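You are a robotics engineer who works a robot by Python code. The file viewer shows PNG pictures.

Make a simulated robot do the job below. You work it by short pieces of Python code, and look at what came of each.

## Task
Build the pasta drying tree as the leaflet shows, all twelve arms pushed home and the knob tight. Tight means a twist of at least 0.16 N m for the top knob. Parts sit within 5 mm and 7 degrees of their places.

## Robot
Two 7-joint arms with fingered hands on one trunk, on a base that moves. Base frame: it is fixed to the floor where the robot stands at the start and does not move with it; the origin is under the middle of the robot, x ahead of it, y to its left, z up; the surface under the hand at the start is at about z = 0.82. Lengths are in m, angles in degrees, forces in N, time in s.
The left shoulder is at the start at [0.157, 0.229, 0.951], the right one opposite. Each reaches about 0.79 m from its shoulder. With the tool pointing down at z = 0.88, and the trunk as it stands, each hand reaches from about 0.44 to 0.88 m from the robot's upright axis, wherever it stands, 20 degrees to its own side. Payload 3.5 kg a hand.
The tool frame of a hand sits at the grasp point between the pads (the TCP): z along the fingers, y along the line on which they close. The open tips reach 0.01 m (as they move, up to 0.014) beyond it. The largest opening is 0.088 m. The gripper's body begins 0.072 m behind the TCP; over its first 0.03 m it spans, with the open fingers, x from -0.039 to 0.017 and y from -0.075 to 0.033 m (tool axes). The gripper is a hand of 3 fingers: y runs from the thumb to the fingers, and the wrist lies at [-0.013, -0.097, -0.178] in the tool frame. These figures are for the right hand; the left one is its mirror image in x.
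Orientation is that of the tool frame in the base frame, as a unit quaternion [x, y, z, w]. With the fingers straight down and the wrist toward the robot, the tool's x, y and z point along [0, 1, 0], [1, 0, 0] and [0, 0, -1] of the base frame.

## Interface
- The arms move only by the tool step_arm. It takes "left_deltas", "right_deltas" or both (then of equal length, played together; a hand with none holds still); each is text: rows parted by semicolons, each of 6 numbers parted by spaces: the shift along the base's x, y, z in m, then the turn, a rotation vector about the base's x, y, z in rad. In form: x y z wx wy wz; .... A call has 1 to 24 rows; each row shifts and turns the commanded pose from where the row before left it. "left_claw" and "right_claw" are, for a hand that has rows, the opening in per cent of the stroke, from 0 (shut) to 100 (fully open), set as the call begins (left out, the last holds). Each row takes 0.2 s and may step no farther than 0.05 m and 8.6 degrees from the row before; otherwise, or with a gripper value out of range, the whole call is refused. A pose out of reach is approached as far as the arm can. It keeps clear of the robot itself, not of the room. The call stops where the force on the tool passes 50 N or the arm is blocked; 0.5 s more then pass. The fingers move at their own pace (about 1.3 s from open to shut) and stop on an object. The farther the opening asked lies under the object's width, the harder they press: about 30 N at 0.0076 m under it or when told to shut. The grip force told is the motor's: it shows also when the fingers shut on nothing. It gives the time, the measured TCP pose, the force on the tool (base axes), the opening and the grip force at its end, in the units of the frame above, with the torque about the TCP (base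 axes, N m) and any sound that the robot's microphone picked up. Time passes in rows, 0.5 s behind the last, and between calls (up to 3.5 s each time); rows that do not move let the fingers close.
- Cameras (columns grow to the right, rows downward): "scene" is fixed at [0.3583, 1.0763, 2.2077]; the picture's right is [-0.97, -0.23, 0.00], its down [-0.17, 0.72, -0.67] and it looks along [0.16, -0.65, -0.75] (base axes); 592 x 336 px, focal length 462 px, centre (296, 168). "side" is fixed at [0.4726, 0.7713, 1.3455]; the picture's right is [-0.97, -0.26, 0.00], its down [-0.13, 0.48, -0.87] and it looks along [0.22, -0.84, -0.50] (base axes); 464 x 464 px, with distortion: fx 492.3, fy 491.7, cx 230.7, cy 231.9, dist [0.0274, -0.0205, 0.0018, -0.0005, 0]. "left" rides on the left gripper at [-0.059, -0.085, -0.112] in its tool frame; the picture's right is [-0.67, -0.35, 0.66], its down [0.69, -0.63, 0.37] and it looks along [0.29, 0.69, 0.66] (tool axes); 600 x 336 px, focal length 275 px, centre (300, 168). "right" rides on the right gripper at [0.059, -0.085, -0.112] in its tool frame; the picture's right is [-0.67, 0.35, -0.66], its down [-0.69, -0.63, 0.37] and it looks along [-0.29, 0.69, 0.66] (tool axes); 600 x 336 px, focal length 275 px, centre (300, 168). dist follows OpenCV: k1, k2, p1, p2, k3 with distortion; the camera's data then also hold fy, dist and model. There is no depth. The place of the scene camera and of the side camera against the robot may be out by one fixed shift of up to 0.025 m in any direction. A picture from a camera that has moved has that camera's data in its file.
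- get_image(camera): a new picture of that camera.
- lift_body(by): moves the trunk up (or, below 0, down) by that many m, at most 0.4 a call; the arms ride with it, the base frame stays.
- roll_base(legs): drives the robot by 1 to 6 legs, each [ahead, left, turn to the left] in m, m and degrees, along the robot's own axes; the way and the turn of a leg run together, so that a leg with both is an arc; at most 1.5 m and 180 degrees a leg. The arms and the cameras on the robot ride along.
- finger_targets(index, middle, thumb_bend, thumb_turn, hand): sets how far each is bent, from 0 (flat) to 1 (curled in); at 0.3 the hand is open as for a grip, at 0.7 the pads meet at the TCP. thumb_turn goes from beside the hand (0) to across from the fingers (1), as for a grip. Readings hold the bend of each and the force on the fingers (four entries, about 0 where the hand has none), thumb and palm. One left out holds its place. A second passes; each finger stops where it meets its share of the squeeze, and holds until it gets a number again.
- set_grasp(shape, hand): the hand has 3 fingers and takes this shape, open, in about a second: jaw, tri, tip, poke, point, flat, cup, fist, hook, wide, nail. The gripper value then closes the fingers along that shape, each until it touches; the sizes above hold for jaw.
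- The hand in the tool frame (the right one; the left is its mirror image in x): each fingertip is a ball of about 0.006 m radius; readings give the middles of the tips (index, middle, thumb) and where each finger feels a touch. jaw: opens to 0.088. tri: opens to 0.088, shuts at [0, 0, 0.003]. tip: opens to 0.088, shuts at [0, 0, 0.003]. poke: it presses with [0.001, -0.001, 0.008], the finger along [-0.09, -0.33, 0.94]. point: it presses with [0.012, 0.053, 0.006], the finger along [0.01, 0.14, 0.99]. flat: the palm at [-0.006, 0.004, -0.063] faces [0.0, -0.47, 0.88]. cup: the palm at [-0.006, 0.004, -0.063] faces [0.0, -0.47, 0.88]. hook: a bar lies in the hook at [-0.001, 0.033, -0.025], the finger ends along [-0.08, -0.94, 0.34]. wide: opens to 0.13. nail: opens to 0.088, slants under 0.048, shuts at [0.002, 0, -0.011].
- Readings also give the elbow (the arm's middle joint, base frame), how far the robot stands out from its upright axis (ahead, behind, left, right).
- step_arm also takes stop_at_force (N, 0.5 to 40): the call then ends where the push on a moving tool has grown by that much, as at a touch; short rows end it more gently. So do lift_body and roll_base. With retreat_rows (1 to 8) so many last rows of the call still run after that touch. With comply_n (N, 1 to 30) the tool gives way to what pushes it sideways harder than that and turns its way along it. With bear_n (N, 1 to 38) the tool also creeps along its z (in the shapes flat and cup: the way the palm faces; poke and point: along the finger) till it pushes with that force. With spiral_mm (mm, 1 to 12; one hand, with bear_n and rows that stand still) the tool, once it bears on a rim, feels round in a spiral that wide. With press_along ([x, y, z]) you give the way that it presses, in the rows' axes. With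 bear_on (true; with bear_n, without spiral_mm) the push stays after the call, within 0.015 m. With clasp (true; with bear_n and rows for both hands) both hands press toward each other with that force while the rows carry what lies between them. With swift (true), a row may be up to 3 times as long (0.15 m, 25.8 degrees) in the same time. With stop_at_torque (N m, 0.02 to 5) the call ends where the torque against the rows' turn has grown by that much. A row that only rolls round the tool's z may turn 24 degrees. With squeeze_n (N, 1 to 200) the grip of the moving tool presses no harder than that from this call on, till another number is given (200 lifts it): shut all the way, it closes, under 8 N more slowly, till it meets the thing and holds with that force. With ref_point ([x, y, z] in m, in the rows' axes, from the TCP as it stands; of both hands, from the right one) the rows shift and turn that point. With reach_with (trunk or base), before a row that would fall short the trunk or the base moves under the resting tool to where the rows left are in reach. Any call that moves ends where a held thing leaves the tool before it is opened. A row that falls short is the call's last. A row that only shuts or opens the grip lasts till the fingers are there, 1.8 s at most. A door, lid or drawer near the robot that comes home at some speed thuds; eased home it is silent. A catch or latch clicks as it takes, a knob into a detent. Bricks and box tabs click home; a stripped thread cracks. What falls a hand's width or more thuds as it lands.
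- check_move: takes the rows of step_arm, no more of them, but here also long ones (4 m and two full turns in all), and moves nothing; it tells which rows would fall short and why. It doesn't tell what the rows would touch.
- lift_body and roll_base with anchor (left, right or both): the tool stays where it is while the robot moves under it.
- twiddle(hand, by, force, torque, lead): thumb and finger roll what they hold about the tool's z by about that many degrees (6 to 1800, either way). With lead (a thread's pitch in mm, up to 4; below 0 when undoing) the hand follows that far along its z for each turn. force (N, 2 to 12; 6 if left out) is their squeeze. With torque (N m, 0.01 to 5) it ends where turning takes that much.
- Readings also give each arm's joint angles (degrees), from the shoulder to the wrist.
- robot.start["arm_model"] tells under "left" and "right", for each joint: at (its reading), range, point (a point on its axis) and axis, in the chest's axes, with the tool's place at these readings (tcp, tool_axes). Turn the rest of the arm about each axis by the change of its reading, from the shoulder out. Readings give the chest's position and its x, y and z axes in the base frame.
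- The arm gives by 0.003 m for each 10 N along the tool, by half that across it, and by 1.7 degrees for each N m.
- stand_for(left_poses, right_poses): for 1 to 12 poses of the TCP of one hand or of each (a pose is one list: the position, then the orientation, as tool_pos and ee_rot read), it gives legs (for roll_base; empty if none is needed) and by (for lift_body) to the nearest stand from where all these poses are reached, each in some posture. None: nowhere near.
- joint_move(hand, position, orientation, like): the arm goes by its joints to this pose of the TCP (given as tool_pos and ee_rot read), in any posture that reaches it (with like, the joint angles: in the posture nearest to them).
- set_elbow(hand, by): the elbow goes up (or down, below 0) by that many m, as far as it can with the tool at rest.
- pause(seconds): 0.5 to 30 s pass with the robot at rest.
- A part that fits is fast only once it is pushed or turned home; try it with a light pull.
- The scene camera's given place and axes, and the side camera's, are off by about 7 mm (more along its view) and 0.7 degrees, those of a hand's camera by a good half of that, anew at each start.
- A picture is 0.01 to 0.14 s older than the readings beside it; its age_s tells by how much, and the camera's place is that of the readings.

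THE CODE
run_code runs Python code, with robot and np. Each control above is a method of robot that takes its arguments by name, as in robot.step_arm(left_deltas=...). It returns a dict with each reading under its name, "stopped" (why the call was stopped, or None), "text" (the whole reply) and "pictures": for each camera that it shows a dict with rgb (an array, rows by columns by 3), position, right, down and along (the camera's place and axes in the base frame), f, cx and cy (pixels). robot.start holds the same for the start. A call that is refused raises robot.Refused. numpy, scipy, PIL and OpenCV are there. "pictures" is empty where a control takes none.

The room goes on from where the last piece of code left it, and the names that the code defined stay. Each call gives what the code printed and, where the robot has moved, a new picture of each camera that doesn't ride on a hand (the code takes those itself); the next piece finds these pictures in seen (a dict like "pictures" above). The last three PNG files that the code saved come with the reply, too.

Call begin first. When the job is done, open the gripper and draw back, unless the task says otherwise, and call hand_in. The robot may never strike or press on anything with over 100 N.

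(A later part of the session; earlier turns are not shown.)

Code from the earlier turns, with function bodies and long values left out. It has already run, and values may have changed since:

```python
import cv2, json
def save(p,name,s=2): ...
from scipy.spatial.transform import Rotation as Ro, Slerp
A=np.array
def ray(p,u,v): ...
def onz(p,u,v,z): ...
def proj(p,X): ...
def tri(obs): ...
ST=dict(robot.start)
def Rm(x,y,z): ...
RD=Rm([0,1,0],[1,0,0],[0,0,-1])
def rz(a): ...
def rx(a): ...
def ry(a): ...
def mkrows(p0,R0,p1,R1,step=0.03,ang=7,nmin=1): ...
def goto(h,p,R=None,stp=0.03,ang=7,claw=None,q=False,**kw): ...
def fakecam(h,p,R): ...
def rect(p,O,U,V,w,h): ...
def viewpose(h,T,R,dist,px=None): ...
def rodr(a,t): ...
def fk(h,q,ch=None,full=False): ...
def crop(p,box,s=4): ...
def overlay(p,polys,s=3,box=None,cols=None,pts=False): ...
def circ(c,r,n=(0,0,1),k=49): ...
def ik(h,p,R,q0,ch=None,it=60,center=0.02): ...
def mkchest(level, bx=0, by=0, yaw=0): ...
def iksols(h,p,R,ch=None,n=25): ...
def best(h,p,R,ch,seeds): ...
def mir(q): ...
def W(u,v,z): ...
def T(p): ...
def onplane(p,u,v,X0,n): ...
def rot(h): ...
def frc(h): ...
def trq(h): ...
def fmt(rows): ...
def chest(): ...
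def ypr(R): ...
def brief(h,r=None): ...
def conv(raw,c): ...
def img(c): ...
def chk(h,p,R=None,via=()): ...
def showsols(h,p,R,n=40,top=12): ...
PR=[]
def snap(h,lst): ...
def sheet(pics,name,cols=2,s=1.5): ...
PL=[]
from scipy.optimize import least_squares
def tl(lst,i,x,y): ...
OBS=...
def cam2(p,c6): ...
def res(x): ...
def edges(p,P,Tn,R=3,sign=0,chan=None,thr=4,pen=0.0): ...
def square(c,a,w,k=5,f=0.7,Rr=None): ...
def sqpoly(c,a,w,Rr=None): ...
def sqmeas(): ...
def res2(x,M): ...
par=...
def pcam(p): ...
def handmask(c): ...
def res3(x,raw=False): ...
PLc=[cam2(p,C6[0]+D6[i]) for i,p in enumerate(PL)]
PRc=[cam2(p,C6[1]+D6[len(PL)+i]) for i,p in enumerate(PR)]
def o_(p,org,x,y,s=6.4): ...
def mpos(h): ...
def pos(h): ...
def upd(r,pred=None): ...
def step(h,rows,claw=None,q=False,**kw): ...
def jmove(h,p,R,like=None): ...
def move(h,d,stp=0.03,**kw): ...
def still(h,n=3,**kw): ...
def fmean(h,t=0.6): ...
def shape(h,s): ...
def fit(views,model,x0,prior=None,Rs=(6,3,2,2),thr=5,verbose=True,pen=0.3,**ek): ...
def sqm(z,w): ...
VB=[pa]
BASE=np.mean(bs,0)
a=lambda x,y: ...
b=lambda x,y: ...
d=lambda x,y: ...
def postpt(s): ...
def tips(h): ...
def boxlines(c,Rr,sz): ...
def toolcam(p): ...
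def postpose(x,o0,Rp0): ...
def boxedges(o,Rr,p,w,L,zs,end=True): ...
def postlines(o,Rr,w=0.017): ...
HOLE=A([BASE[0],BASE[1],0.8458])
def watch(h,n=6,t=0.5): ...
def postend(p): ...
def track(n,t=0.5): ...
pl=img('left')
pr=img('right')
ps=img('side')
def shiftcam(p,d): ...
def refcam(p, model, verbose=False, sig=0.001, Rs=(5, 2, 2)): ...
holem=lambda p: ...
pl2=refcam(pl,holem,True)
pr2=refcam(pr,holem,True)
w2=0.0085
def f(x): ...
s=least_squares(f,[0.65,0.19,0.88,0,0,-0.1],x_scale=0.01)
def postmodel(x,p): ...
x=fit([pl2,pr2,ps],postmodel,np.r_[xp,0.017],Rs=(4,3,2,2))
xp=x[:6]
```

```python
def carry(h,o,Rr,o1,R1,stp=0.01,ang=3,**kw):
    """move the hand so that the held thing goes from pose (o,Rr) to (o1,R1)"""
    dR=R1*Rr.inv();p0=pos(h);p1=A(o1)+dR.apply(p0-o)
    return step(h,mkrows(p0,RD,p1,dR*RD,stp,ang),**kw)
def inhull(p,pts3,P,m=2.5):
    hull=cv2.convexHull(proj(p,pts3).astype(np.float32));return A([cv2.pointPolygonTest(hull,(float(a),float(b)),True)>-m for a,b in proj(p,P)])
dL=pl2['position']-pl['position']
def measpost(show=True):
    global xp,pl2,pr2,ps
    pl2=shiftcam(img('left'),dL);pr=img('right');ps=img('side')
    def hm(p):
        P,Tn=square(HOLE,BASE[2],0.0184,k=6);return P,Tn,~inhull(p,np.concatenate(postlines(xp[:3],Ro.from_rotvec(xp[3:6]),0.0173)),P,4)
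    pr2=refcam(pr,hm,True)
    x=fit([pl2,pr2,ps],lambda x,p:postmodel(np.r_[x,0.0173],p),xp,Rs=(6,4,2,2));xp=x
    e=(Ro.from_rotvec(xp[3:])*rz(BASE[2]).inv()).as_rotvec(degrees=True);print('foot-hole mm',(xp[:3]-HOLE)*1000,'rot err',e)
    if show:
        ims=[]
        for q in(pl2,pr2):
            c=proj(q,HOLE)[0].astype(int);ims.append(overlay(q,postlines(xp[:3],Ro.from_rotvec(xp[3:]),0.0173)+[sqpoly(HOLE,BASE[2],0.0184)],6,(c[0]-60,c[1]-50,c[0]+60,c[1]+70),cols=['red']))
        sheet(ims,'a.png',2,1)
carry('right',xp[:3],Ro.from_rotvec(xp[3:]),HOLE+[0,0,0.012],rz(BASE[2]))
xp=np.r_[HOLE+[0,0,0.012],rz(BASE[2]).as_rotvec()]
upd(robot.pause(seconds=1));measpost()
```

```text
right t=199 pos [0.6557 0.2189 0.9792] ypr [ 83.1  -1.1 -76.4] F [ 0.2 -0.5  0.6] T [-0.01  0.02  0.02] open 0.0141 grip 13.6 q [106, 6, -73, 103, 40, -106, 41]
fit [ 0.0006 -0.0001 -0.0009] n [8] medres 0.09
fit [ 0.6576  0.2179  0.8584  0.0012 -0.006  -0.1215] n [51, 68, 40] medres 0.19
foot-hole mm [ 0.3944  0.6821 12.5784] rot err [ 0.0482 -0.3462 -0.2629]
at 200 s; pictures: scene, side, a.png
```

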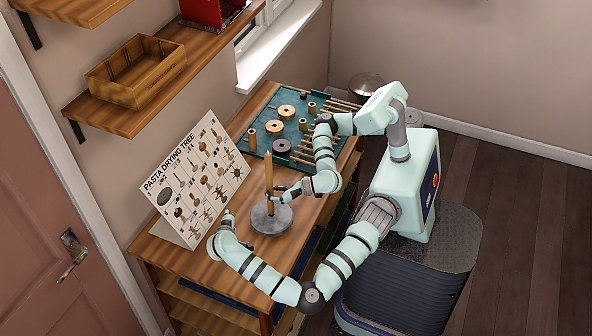

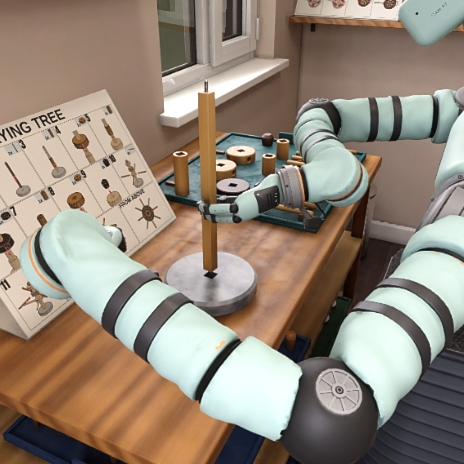

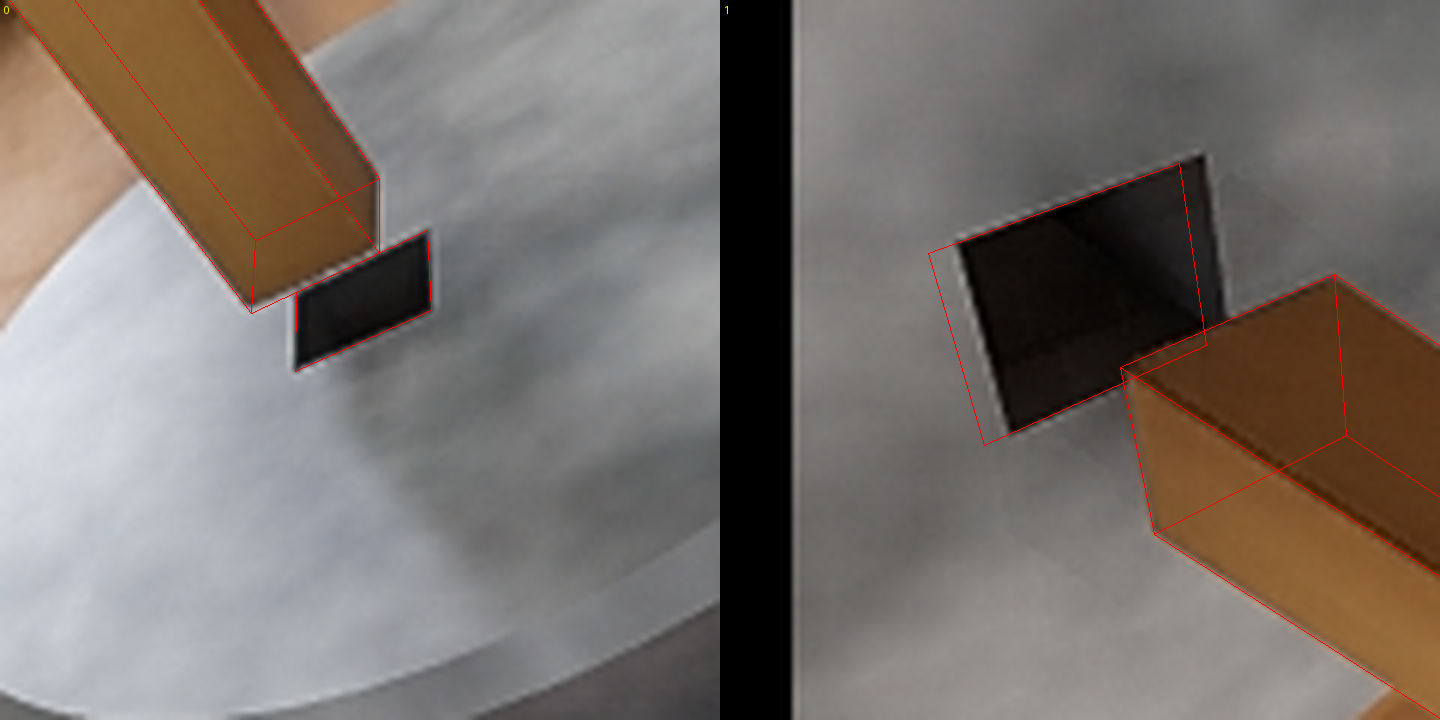

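```python
refcam.__defaults__=(False,0.001,(9,4,2,2))
measpost()
```

```text
fit [ 0.0014 -0.0015 -0.0018] n [20] medres 0.04
fit [ 0.6579  0.2163  0.8579  0.0002 -0.0039 -0.1195] n [50, 68, 40] medres 0.20
foot-hole mm [ 0.668  -0.9634 12.073 ] rot err [-0.0038 -0.2249 -0.1492]
at 200 s; pictures: a.png
```

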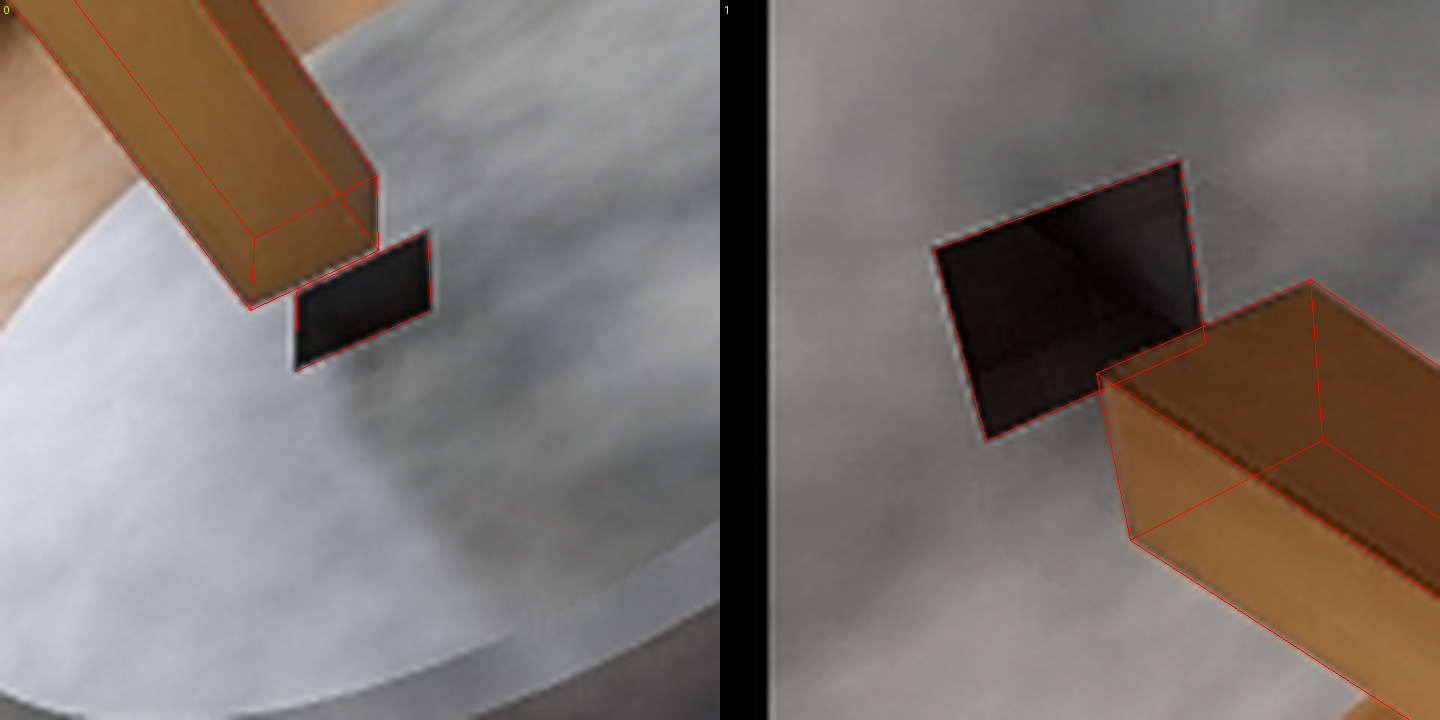

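```python
move('right',HOLE+[0,0,0.004]-xp[:3],stp=0.003);xp[:3]=HOLE+[0,0,0.004]
upd(robot.pause(seconds=0.5));measpost()
```

```text
right t=201 pos [0.6555 0.2193 0.9712] ypr [ 83.3  -1.1 -76.4] F [ 0.5 -0.8 -0.4] T [-0.   -0.03 -0.02] open 0.0141 grip 14.0 q [106, 5, -74, 102, 39, -105, 41]
fit [ 0.0011 -0.0015 -0.0012] n [13] medres 0.04
fit [ 0.6605  0.2192  0.8502  0.0164 -0.0199 -0.1259] n [54, 68, 39] medres 0.20
foot-hole mm [3.3112 1.976  4.3874] rot err [ 0.8736 -1.1943 -0.516 ]
at 202 s; pictures: scene, side, a.png
```

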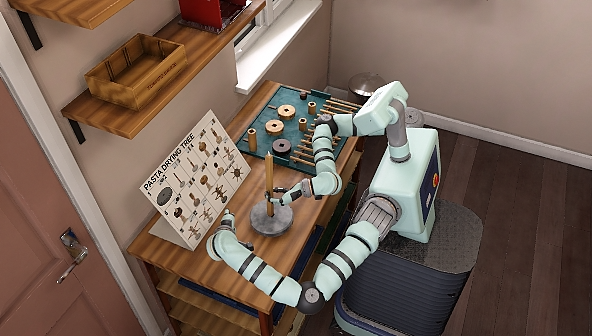

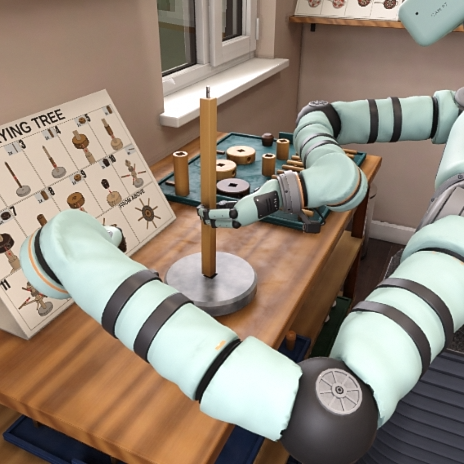

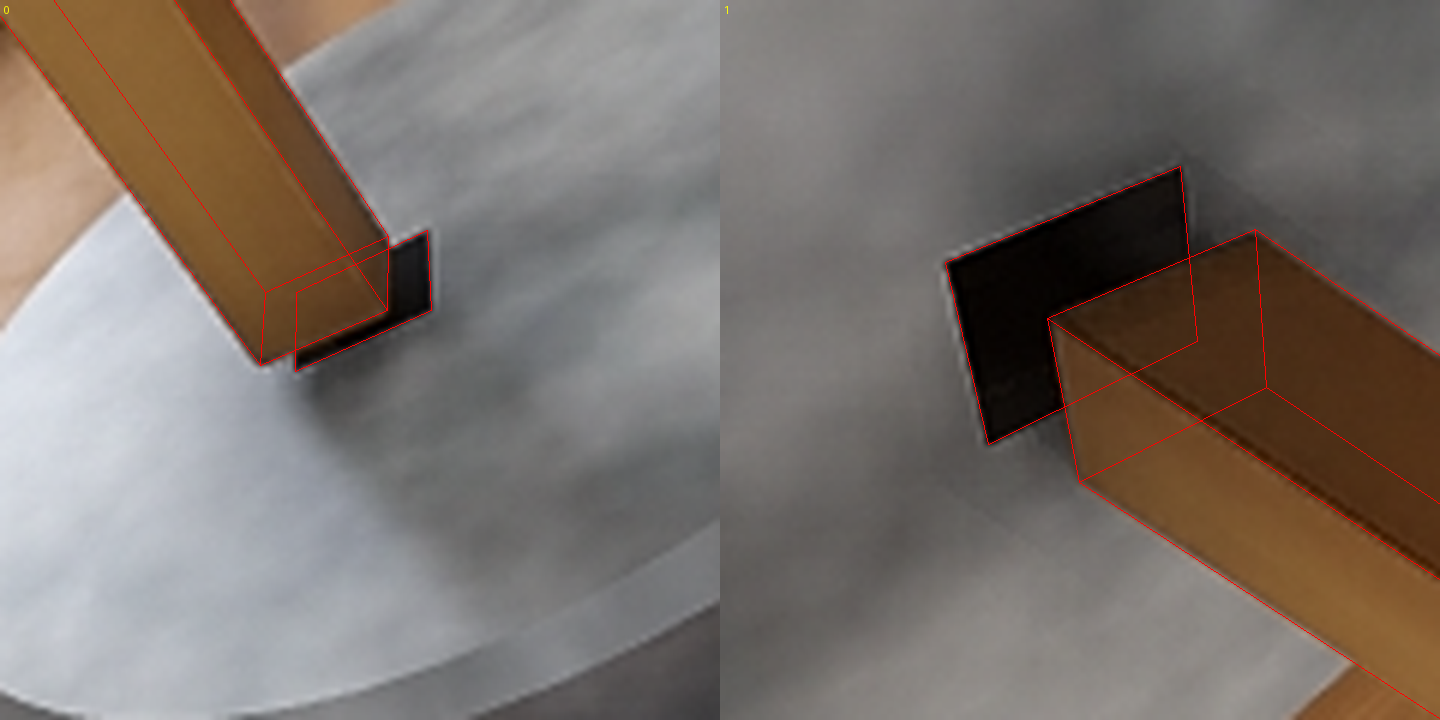

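```python
def trypost():
    global xp
    measpost(False)
    d=HOLE+[0,0,0.002]-xp[:3]
    rows=[np.r_[d[0],d[1],0,0,0,0],np.zeros(6),np.r_[0,0,d[2],0,0,0]]+[np.r_[0,0,-0.0015,0,0,0]]*7
    z0=pos('right')[2]
    r=step('right',rows,stop_at_force=4)
    xp[:2]=HOLE[:2];xp[2]+=pos('right')[2]-z0
    return r
r=trypost()
sheet([crop(img('left'),(407,38,527,158),6),crop(img('right'),(5,0,125,120),6)],'a.png',2,1)
```

```text
fit [ 0.0017 -0.0012 -0.0017] n [15] medres 0.06
fit [ 0.6605  0.2192  0.8501  0.0163 -0.02   -0.1249] n [54, 67, 39] medres 0.21
foot-hole mm [3.322  1.9778 4.3419] rot err [ 0.8653 -1.1963 -0.4567]
right t=204 pos [0.6526 0.2174 0.9585] ypr [ 83.3  -1.1 -76.4] F [-0.   0.1 -0.6] T [ 0.01  0.   -0.02] open 0.0127 grip 14.1 q [105, 5, -75, 103, 38, -106, 43]
at 204 s; pictures: scene, side, a.png
```

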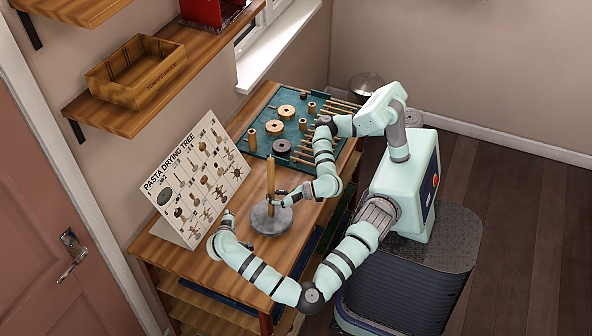

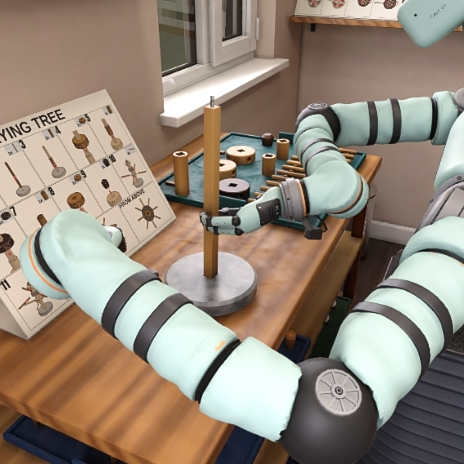

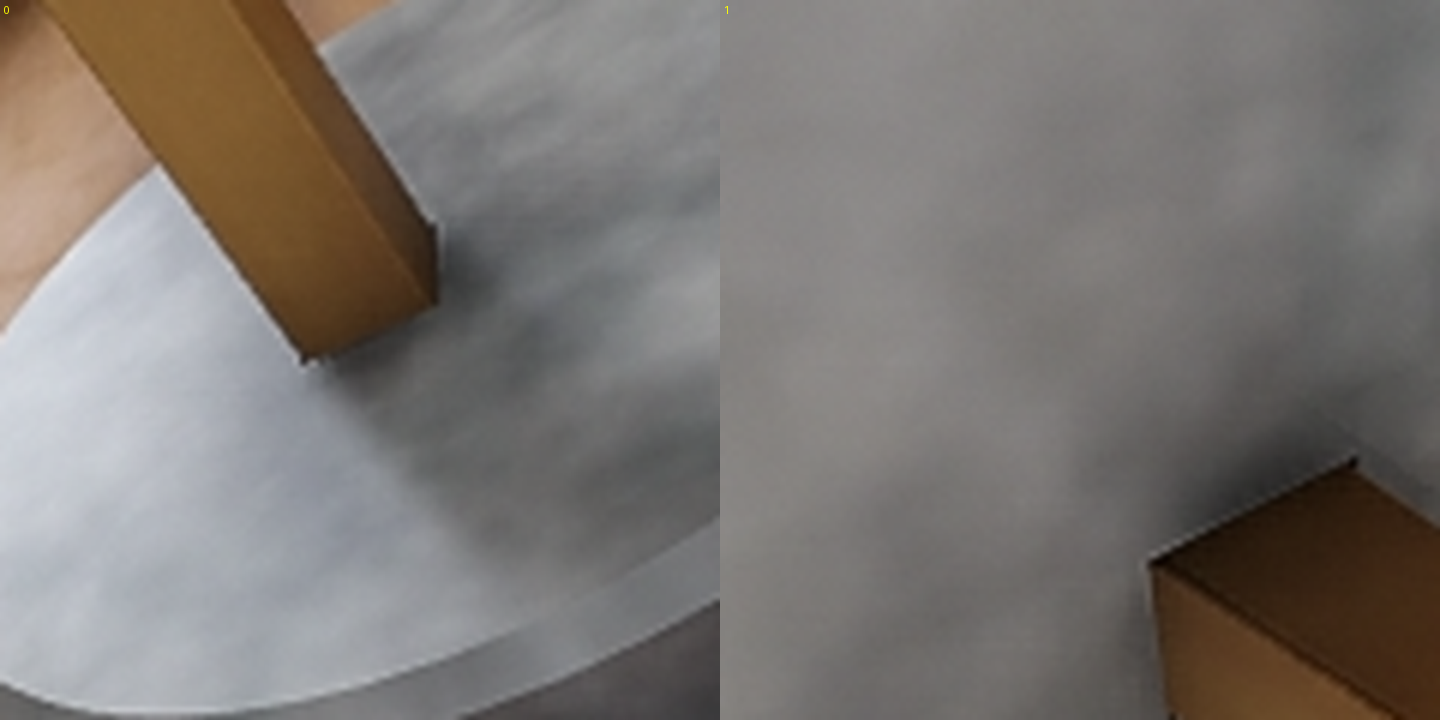

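```python
move('right',(0.0025,0.0017,0))
r=move('right',(0,0,-0.022),stp=0.0015,stop_at_force=8)
print(fmean('right'),ST['right_fingertips'],ST['right_finger forces'])
sheet([img('left'),img('right')],'a.png',1,1.5)
```

```text
right t=205 pos [0.6554 0.2194 0.9584] ypr [ 83.2  -1.  -76.4] F [-0.4  0.  -0.1] T [-0.05  0.03  0.  ] open 0.0129 grip 13.6 q [105, 5, -76, 102, 38, -105, 43]
right t=208 pos [0.6563 0.2193 0.9431] ypr [ 83.3  -1.3 -76.5] F [-0.3  0.5  1.5] T [-0.02 -0.01  0.03] open 0.0115 grip 14.1 q [104, 5, -77, 102, 36, -105, 43] STOPPED: stopped in row 14 (right hand): the force on the tool changed by as much as was asked; the commanded pose now lies on the row's line, as far along as the tool got
[-0.3505  0.2391  1.8   ] [[0.0052, 0.0116, 0.0024], [-0.0087, 0.0122, 0.0031], [-0.0016, -0.0129, 0.0033]] [8.6, 4.6, 0.1, 0.1, 13.1, 0.0]
at 209 s; pictures: scene, side, a.png
```

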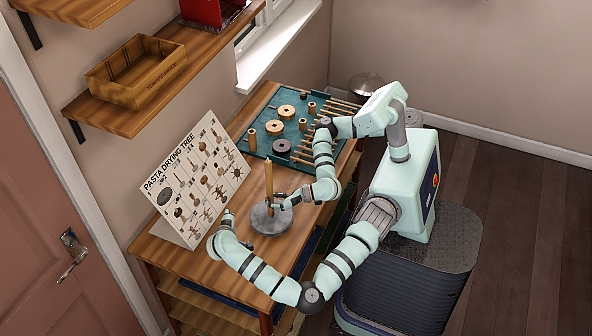

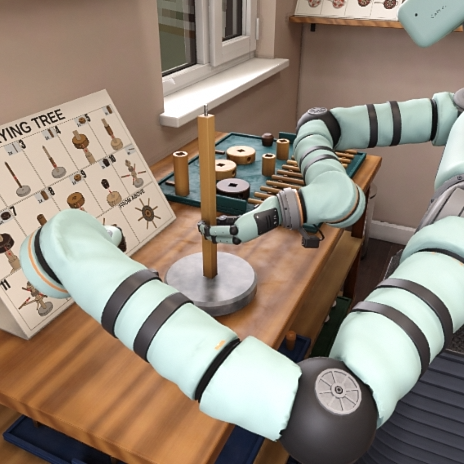

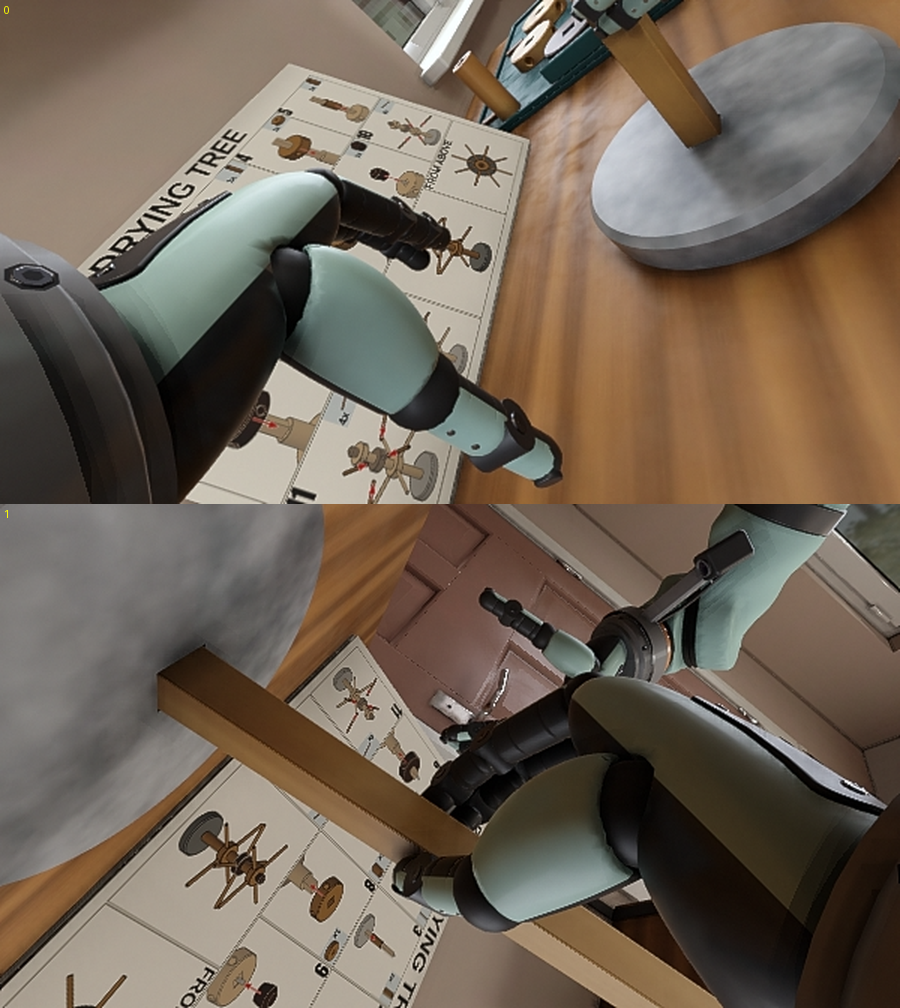

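```python
still('right',2,claw=0,squeeze_n=28)
pa=img('left')
for i in range(5):
    r=move('right',(0,0,-0.0015));f=fmean('right');print(f,ST['right_fingertips'],[l for l in r['text'].split('\n') if 'sound' in l or 'click' in l])
    if f[2]>17: break
pb=img('left');psb=img('side')
for i in range(7):
    r=move('right',(0,0,0.0015),q=True);f=fmean('right');print(pos('right'),f)
    if f[2]<-4: break
pc=img('left');psc=img('side')
sheet([crop(q,(185,90,225,140),10) for q in(psb,psc)],'a.png',2,1)
```

```text
right t=209 pos [0.6563 0.2193 0.9432] ypr [ 83.3  -1.3 -76.5] F [-0.9 -0.2  3.3] T [ 0.02 -0.04 -0.02] open 0.0106 grip 28.1 q [104, 5, -77, 102, 36, -105, 43]
right t=210 pos [0.6562 0.2191 0.9422] ypr [ 83.3  -1.3 -76.6] F [-0.6  0.5  6.7] T [ 0.08 -0.03 -0.02] open 0.0102 grip 28.0 q [104, 5, -77, 102, 35, -105, 43]
[-0.13    0.6878  7.2   ] [[0.0056, 0.0115, 0.003], [-0.0087, 0.0122, 0.0031], [-0.0014, -0.0117, 0.0016]] []
right t=211 pos [0.656  0.2192 0.9414] ypr [ 83.1  -1.5 -76.8] F [ 0.2  0.7 10.9] T [ 0.03 -0.03  0.  ] open 0.0101 grip 28.2 q [104, 5, -77, 102, 35, -105, 43]
[ 0.3002  0.5656 11.5   ] [[0.0056, 0.0115, 0.003], [-0.0087, 0.0122, 0.0031], [-0.0026, -0.0122, 0.0027]] []
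right t=212 pos [0.6552 0.2191 0.9408] ypr [ 83.2  -1.5 -76.9] F [ 0.6  1.1 14.7] T [ 0.02 -0.05 -0.05] open 0.0099 grip 27.6 q [104, 4, -77, 102, 35, -105, 43]
[ 0.0371 -0.1965 13.9   ] [[0.0056, 0.0115, 0.003], [-0.0087, 0.0122, 0.0031], [-0.0011, -0.0129, 0.0013]] []
right t=213 pos [0.6548 0.2191 0.9397] ypr [ 83.2  -1.5 -76.9] F [ 1.7  0.7 15.1] T [ 0.16 -0.07 -0.01] open 0.0097 grip 27.9 q [103, 4, -78, 102, 35, -105, 44]
[ 1.559   0.9052 14.1   ] [[0.0057, 0.0105, 0.003], [-0.0087, 0.0122, 0.0031], [-0.0039, -0.0118, 0.0023]] []
right t=214 pos [0.6545 0.2189 0.9388] ypr [ 83.1  -1.8 -76.9] F [ 0.4  0.7 15.9] T [ 0.15 -0.06 -0.02] open 0.0097 grip 28.0 q [103, 4, -78, 102, 34, -105, 44]
[ 1.6867  1.8453 18.2   ] [[0.005, 0.0125, 0.0026], [-0.0087, 0.0122, 0.0031], [-0.0038, -0.0113, 0.0025]] []
[0.6544 0.2191 0.9405] [ 0.3188  0.4673 11.9   ]
[0.6545 0.2195 0.9414] [1.9892 0.7829 9.5   ]
[0.6546 0.2197 0.9421] [-0.0928  0.4913  7.7   ]
[0.6545 0.2198 0.943 ] [0.9083 0.5787 3.6   ]
[0.6545 0.2197 0.9435] [0.1037 0.5284 0.9   ]
[0.6542 0.2194 0.9443] [ 0.0557 -0.2948  0.3   ]
[0.6548 0.2195 0.9457] [0.7915 0.6584 0.5   ]
at 222 s; pictures: scene, side, a.png
```

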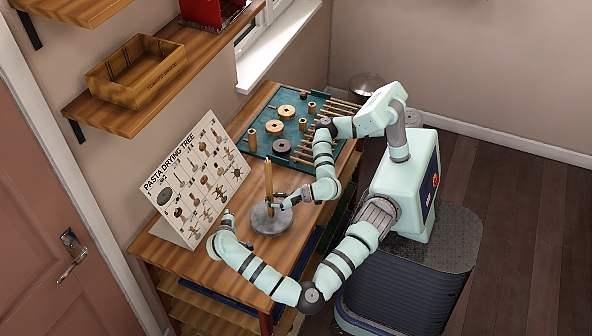

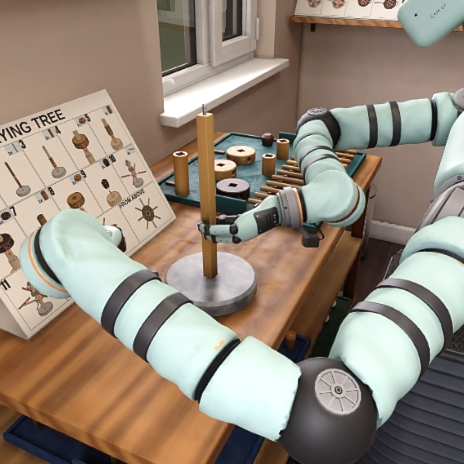

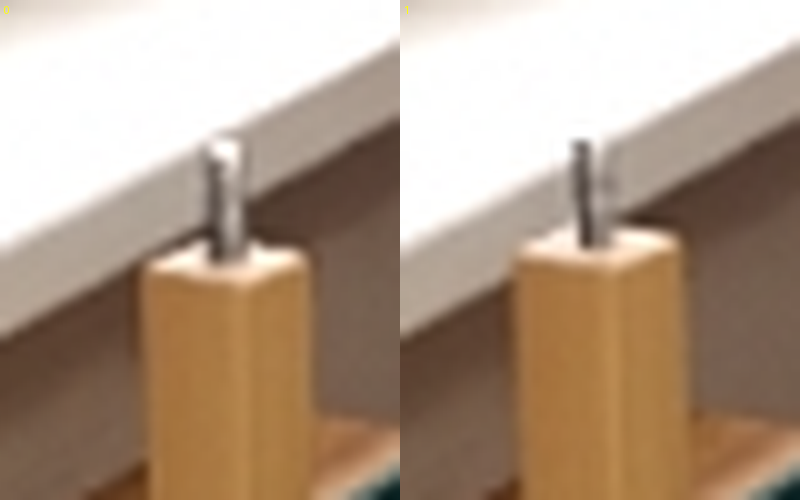

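```python
def bright(p,g=0.5):
    q=dict(p);q['rgb']=(255*(p['rgb']/255.)**g).astype(np.uint8);return q
ims=[]
for q in [VB[0],VB[1],VB[3]]:
    q=refcam(q,holem);c=proj(q,HOLE)[0].astype(int);bx=(c[0]-35,c[1]-30,c[0]+35,c[1]+35)
    ims.append(crop(bright(q),bx,8));ims.append(overlay(bright(q),[sqpoly(HOLE-[0,0,d],BASE[2],0.0184) for d in(0,0.02,0.023,0.026)],8,bx))
sheet(ims,'a.png',2,1)
for q in(psb,psc):
    print(onplane(q,*( (185+22.7,90+26.0) if q is psb else (185+20.0,90+24.5)),HOLE,A([0,1,0])))
```

```text
[0.655  0.2173 1.1233]
[0.6593 0.2173 1.1249]
at 222 s; pictures: a.png
```

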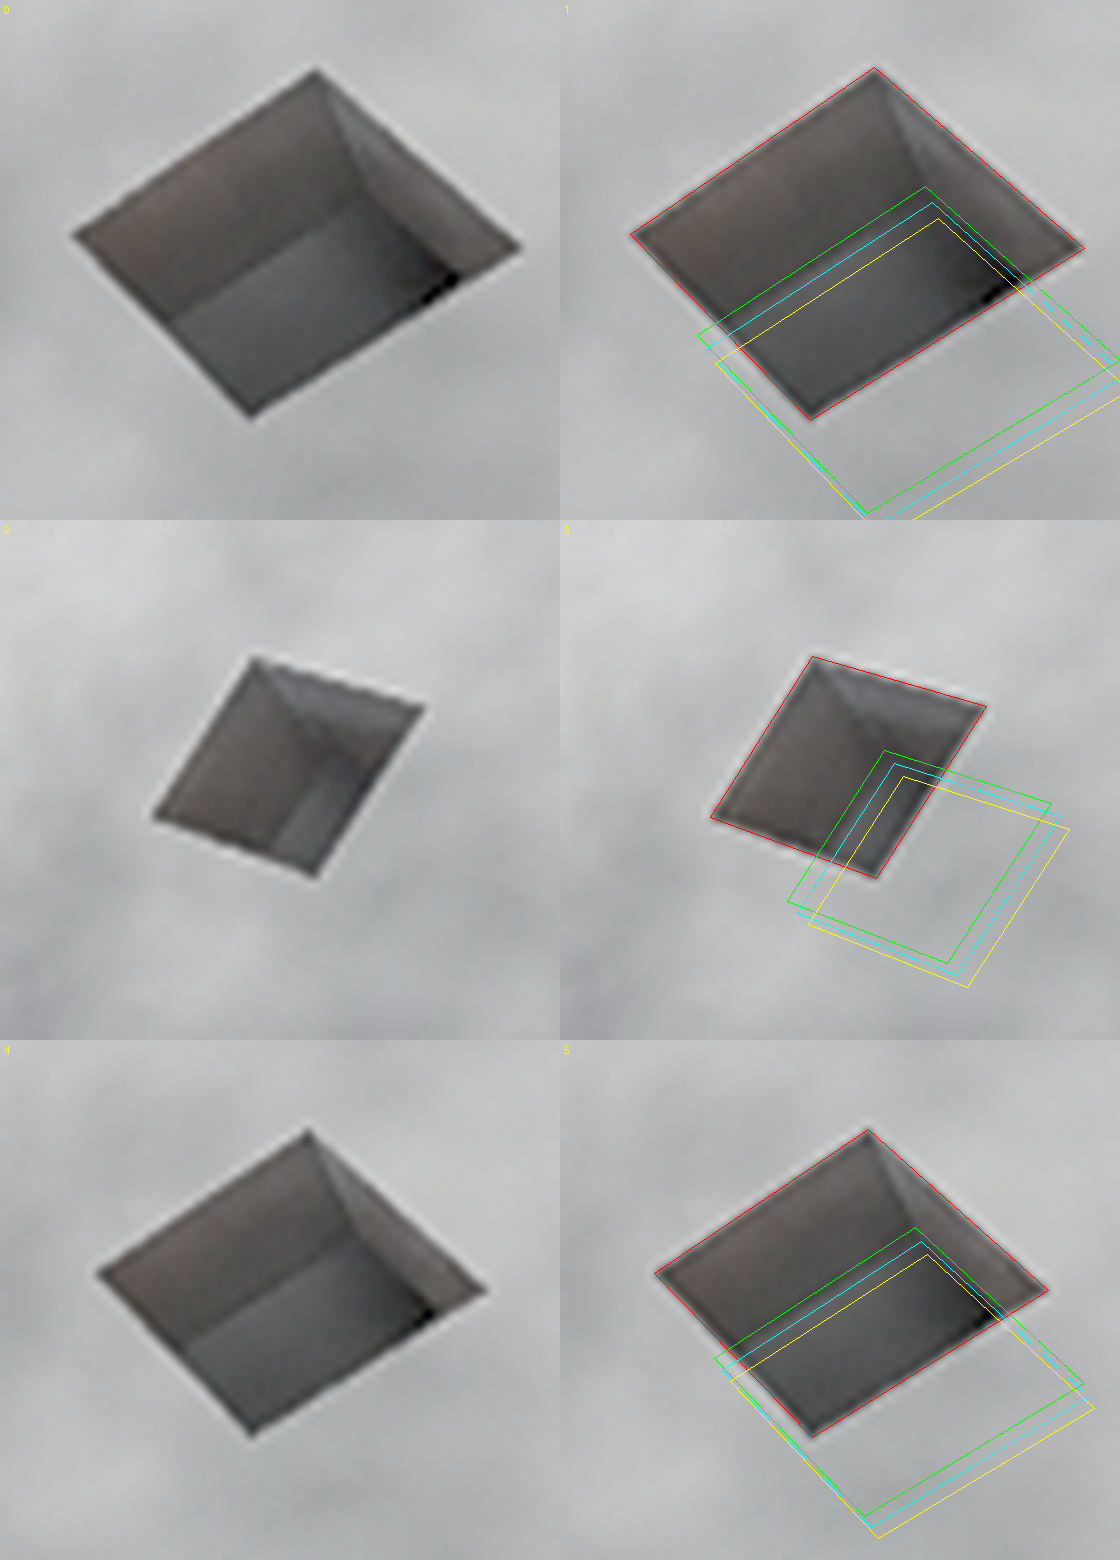

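```python
r=move('right',(0,0,-0.008),stp=0.001,stop_at_force=10)
still('right',2,claw=0,squeeze_n=10)
still('right',3,claw=55)
zt=rot('right').apply([0,0,1])
move('right',-zt*0.07,stp=0.015)
move('right',(0,-0.1,0.08))
ps=img('side');pl=img('left');pr=img('right')
sheet([pl,pr],'a.png',1,1.5)
```

```text
right t=224 pos [0.6564 0.2173 0.9409] ypr [ 83.1  -1.5 -76.4] F [-1.2  1.3  2.8] T [0.09 0.01 0.03] open 0.0097 grip 28.5 q [103, 5, -77, 102, 35, -105, 43] STOPPED: stopped in row 8 (right hand): the force on the tool changed by as much as was asked; the commanded pose now lies on the row's line, as far along as the tool got
right t=225 pos [0.656  0.2178 0.941 ] ypr [ 83.1  -1.5 -76.4] F [-0.   0.1  3.5] T [0.01 0.03 0.02] open 0.0101 grip 11.4 q [103, 5, -77, 102, 35, -105, 43]
right t=227 pos [0.6559 0.2179 0.9408] ypr [ 83.2  -1.4 -76.5] F [ 0.  -0.1 -0.2] T [-0.01 -0.01 -0.01] open 0.0486 grip 0.1 q [103, 5, -77, 102, 35, -105, 43]
right t=229 pos [0.5883 0.2259 0.9573] ypr [ 83.2  -1.4 -76.5] F [ 0.7  0.3 -0.4] T [-0.04  0.04  0.01] open 0.0487 grip 0.1 q [103, -2, -74, 107, 43, -122, 49]
right t=230 pos [0.5883 0.1265 1.0376] ypr [ 83.2  -1.5 -76.5] F [0.4 0.8 0.4] T [-0.01  0.03 -0.02] open 0.0487 grip 0.0 q [102, 10, -60, 129, 63, -140, 51]
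at 230 s; pictures: scene, side, a.png
```

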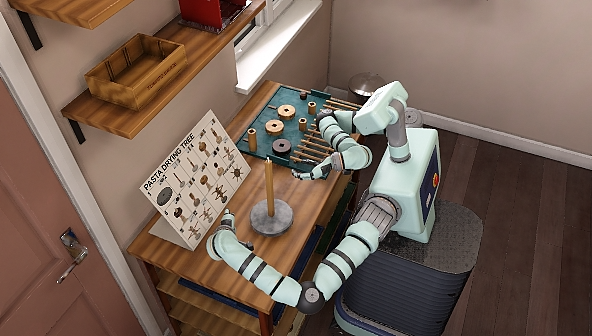

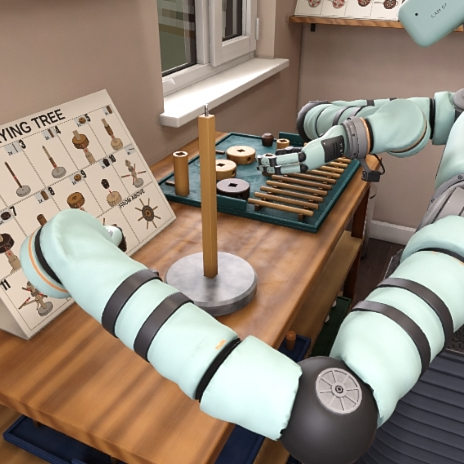

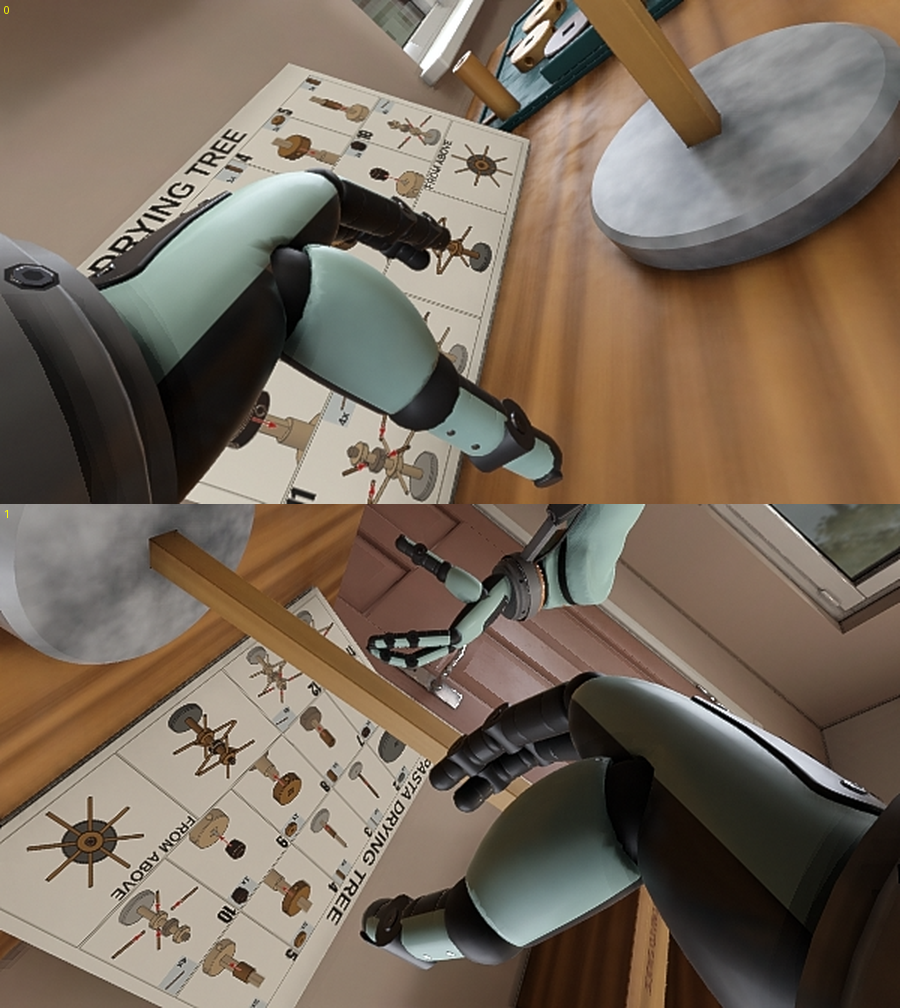

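```python
WB=0.0184
def tubeedges(o,Rr,r,H,campos,ch=0.001,parts='sqtb',nz=8,z0=0.1,z1=0.9):
    """campos: camera position in the part frame (fixed for visibility). returns local P,Tn"""
    c=campos;P=[];Tn=[];az=np.arctan2(c[1],c[0]);d=np.hypot(c[0],c[1]);al=np.arccos(min(r/d,0.999))
    if 'q' in parts:
        if c[2]>H+0.015: a,b=square([0,0,H],0,WB,k=6);P+=list(a);Tn+=list(b)
        if c[2]<-0.015: a,b=square([0,0,0],0,WB,k=6);P+=list(a);Tn+=list(b)
    if 's' in parts:
        for s in(-1,1):
            t=az+s*al
            for z in np.linspace(z0*H,z1*H,nz): P.append([r*np.cos(t),r*np.sin(t),z]);Tn.append([0,0,1])
    def arc(t0,t1,z,rr,n):
        for t in np.linspace(t0,t1,n): P.append([rr*np.cos(t),rr*np.sin(t),z]);Tn.append([-np.sin(t),np.cos(t),0])
    for key,z,sg in(('t',H,1),('b',0,-1)):
        if key in parts:
            el=np.degrees(np.arctan2((c[2]-z)*sg,d))
            if el>2: arc(az+al+0.25,az+2*np.pi-al-0.25,z-sg*ch*(el>45),r-ch*(el<=45),16)
            elif el<-2: arc(az-al+0.25,az+al-0.25,z-sg*ch*(el<-45),r-ch*(el>=-45),14)
    return A(P,float),A(Tn,float)
def tubelines(o,Rr,r,H): return [o+Rr.apply(a) for a in(circ([0,0,0],r),circ([0,0,H],r),sqpoly([0,0,H],0,WB))]
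DIM={}
for n in['hubA','hubB','hubD','sp1','sp2','spL']:
    vs=[(PLc if p['cam']=='left' else PRc)[[id(a) for a in(PL if p['cam']=='left' else PR)].index(id(p))] for p,u,v in OBS[n]]
    for p in vs: p['mask']=handmask(p['cam'])
    r0,H0={'h':(0.039,0.026),'s':(0.017,0.05)}[n[0]]
    if n=='spL':H0=0.1
    top=par[n][:3];Rr=rz(par[n][3])
    def m(x,p):
        P,Tn=tubeedges(None,None,x[0],x[1],Rr.inv().apply(p['position']-top+[0,0,H0]),parts='stb');return top-[0,0,x[1]]+Rr.apply(P),Rr.apply(Tn)
    DIM[n]=fit(vs,m,[r0,H0],Rs=(4,2,2));print(n,top[2]-DIM[n][1])
p=PRc[3];n='hubA';ims=[]
for p,n in((PRc[3],'hubA'),(PRc[7],'hubD'),(PLc[9],'hubA'),(PRc[1],'hubB')):
    o=par[n][:3]-[0,0,0.026];c=proj(p,o)[0].astype(int);Rr=rz(par[n][3]+(45 if n=='hubD' else 0))
    sk=[o+Rr.apply(circ(A([np.cos(t)*0.039,np.sin(t)*0.039,0.013]),0.0065,[np.cos(t),np.sin(t),0])) for t in np.arange(4)*np.pi/2]
    ims.append(overlay(bright(p,0.7),tubelines(o,rz(par[n][3]),*DIM[n])+sk,6,(c[0]-65,c[1]-65,c[0]+65,c[1]+55),cols=['red']))
sheet(ims,'a.png',2,1)
```

```text
fit [0.0396 0.0254] n [45, 46, 36, 46, 46, 45, 42, 44, 44, 30] medres 0.23
hubA 0.8284890627441411
fit [0.0396 0.0256] n [45, 44, 46, 46, 30, 21, 45, 45, 44] medres 0.24
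hubB 0.8284122012793357
fit [0.0393 0.0264] n [45, 44, 46, 45, 39, 43, 44, 44] medres 0.37
hubD 0.8275543533133575
fit [0.0169 0.0502] n [46, 46, 46, 46, 46, 43, 39, 46, 46, 46] medres 0.14
sp1 0.8278457257519126
fit [0.0168 0.0505] n [46, 46, 42, 46, 46, 46, 46] medres 0.15
sp2 0.8278560468574936
fit [0.017  0.0997] n [44, 40, 46, 20, 44, 29, 45] medres 0.12
spL 0.8282909778710326
at 230 s; pictures: a.png
```

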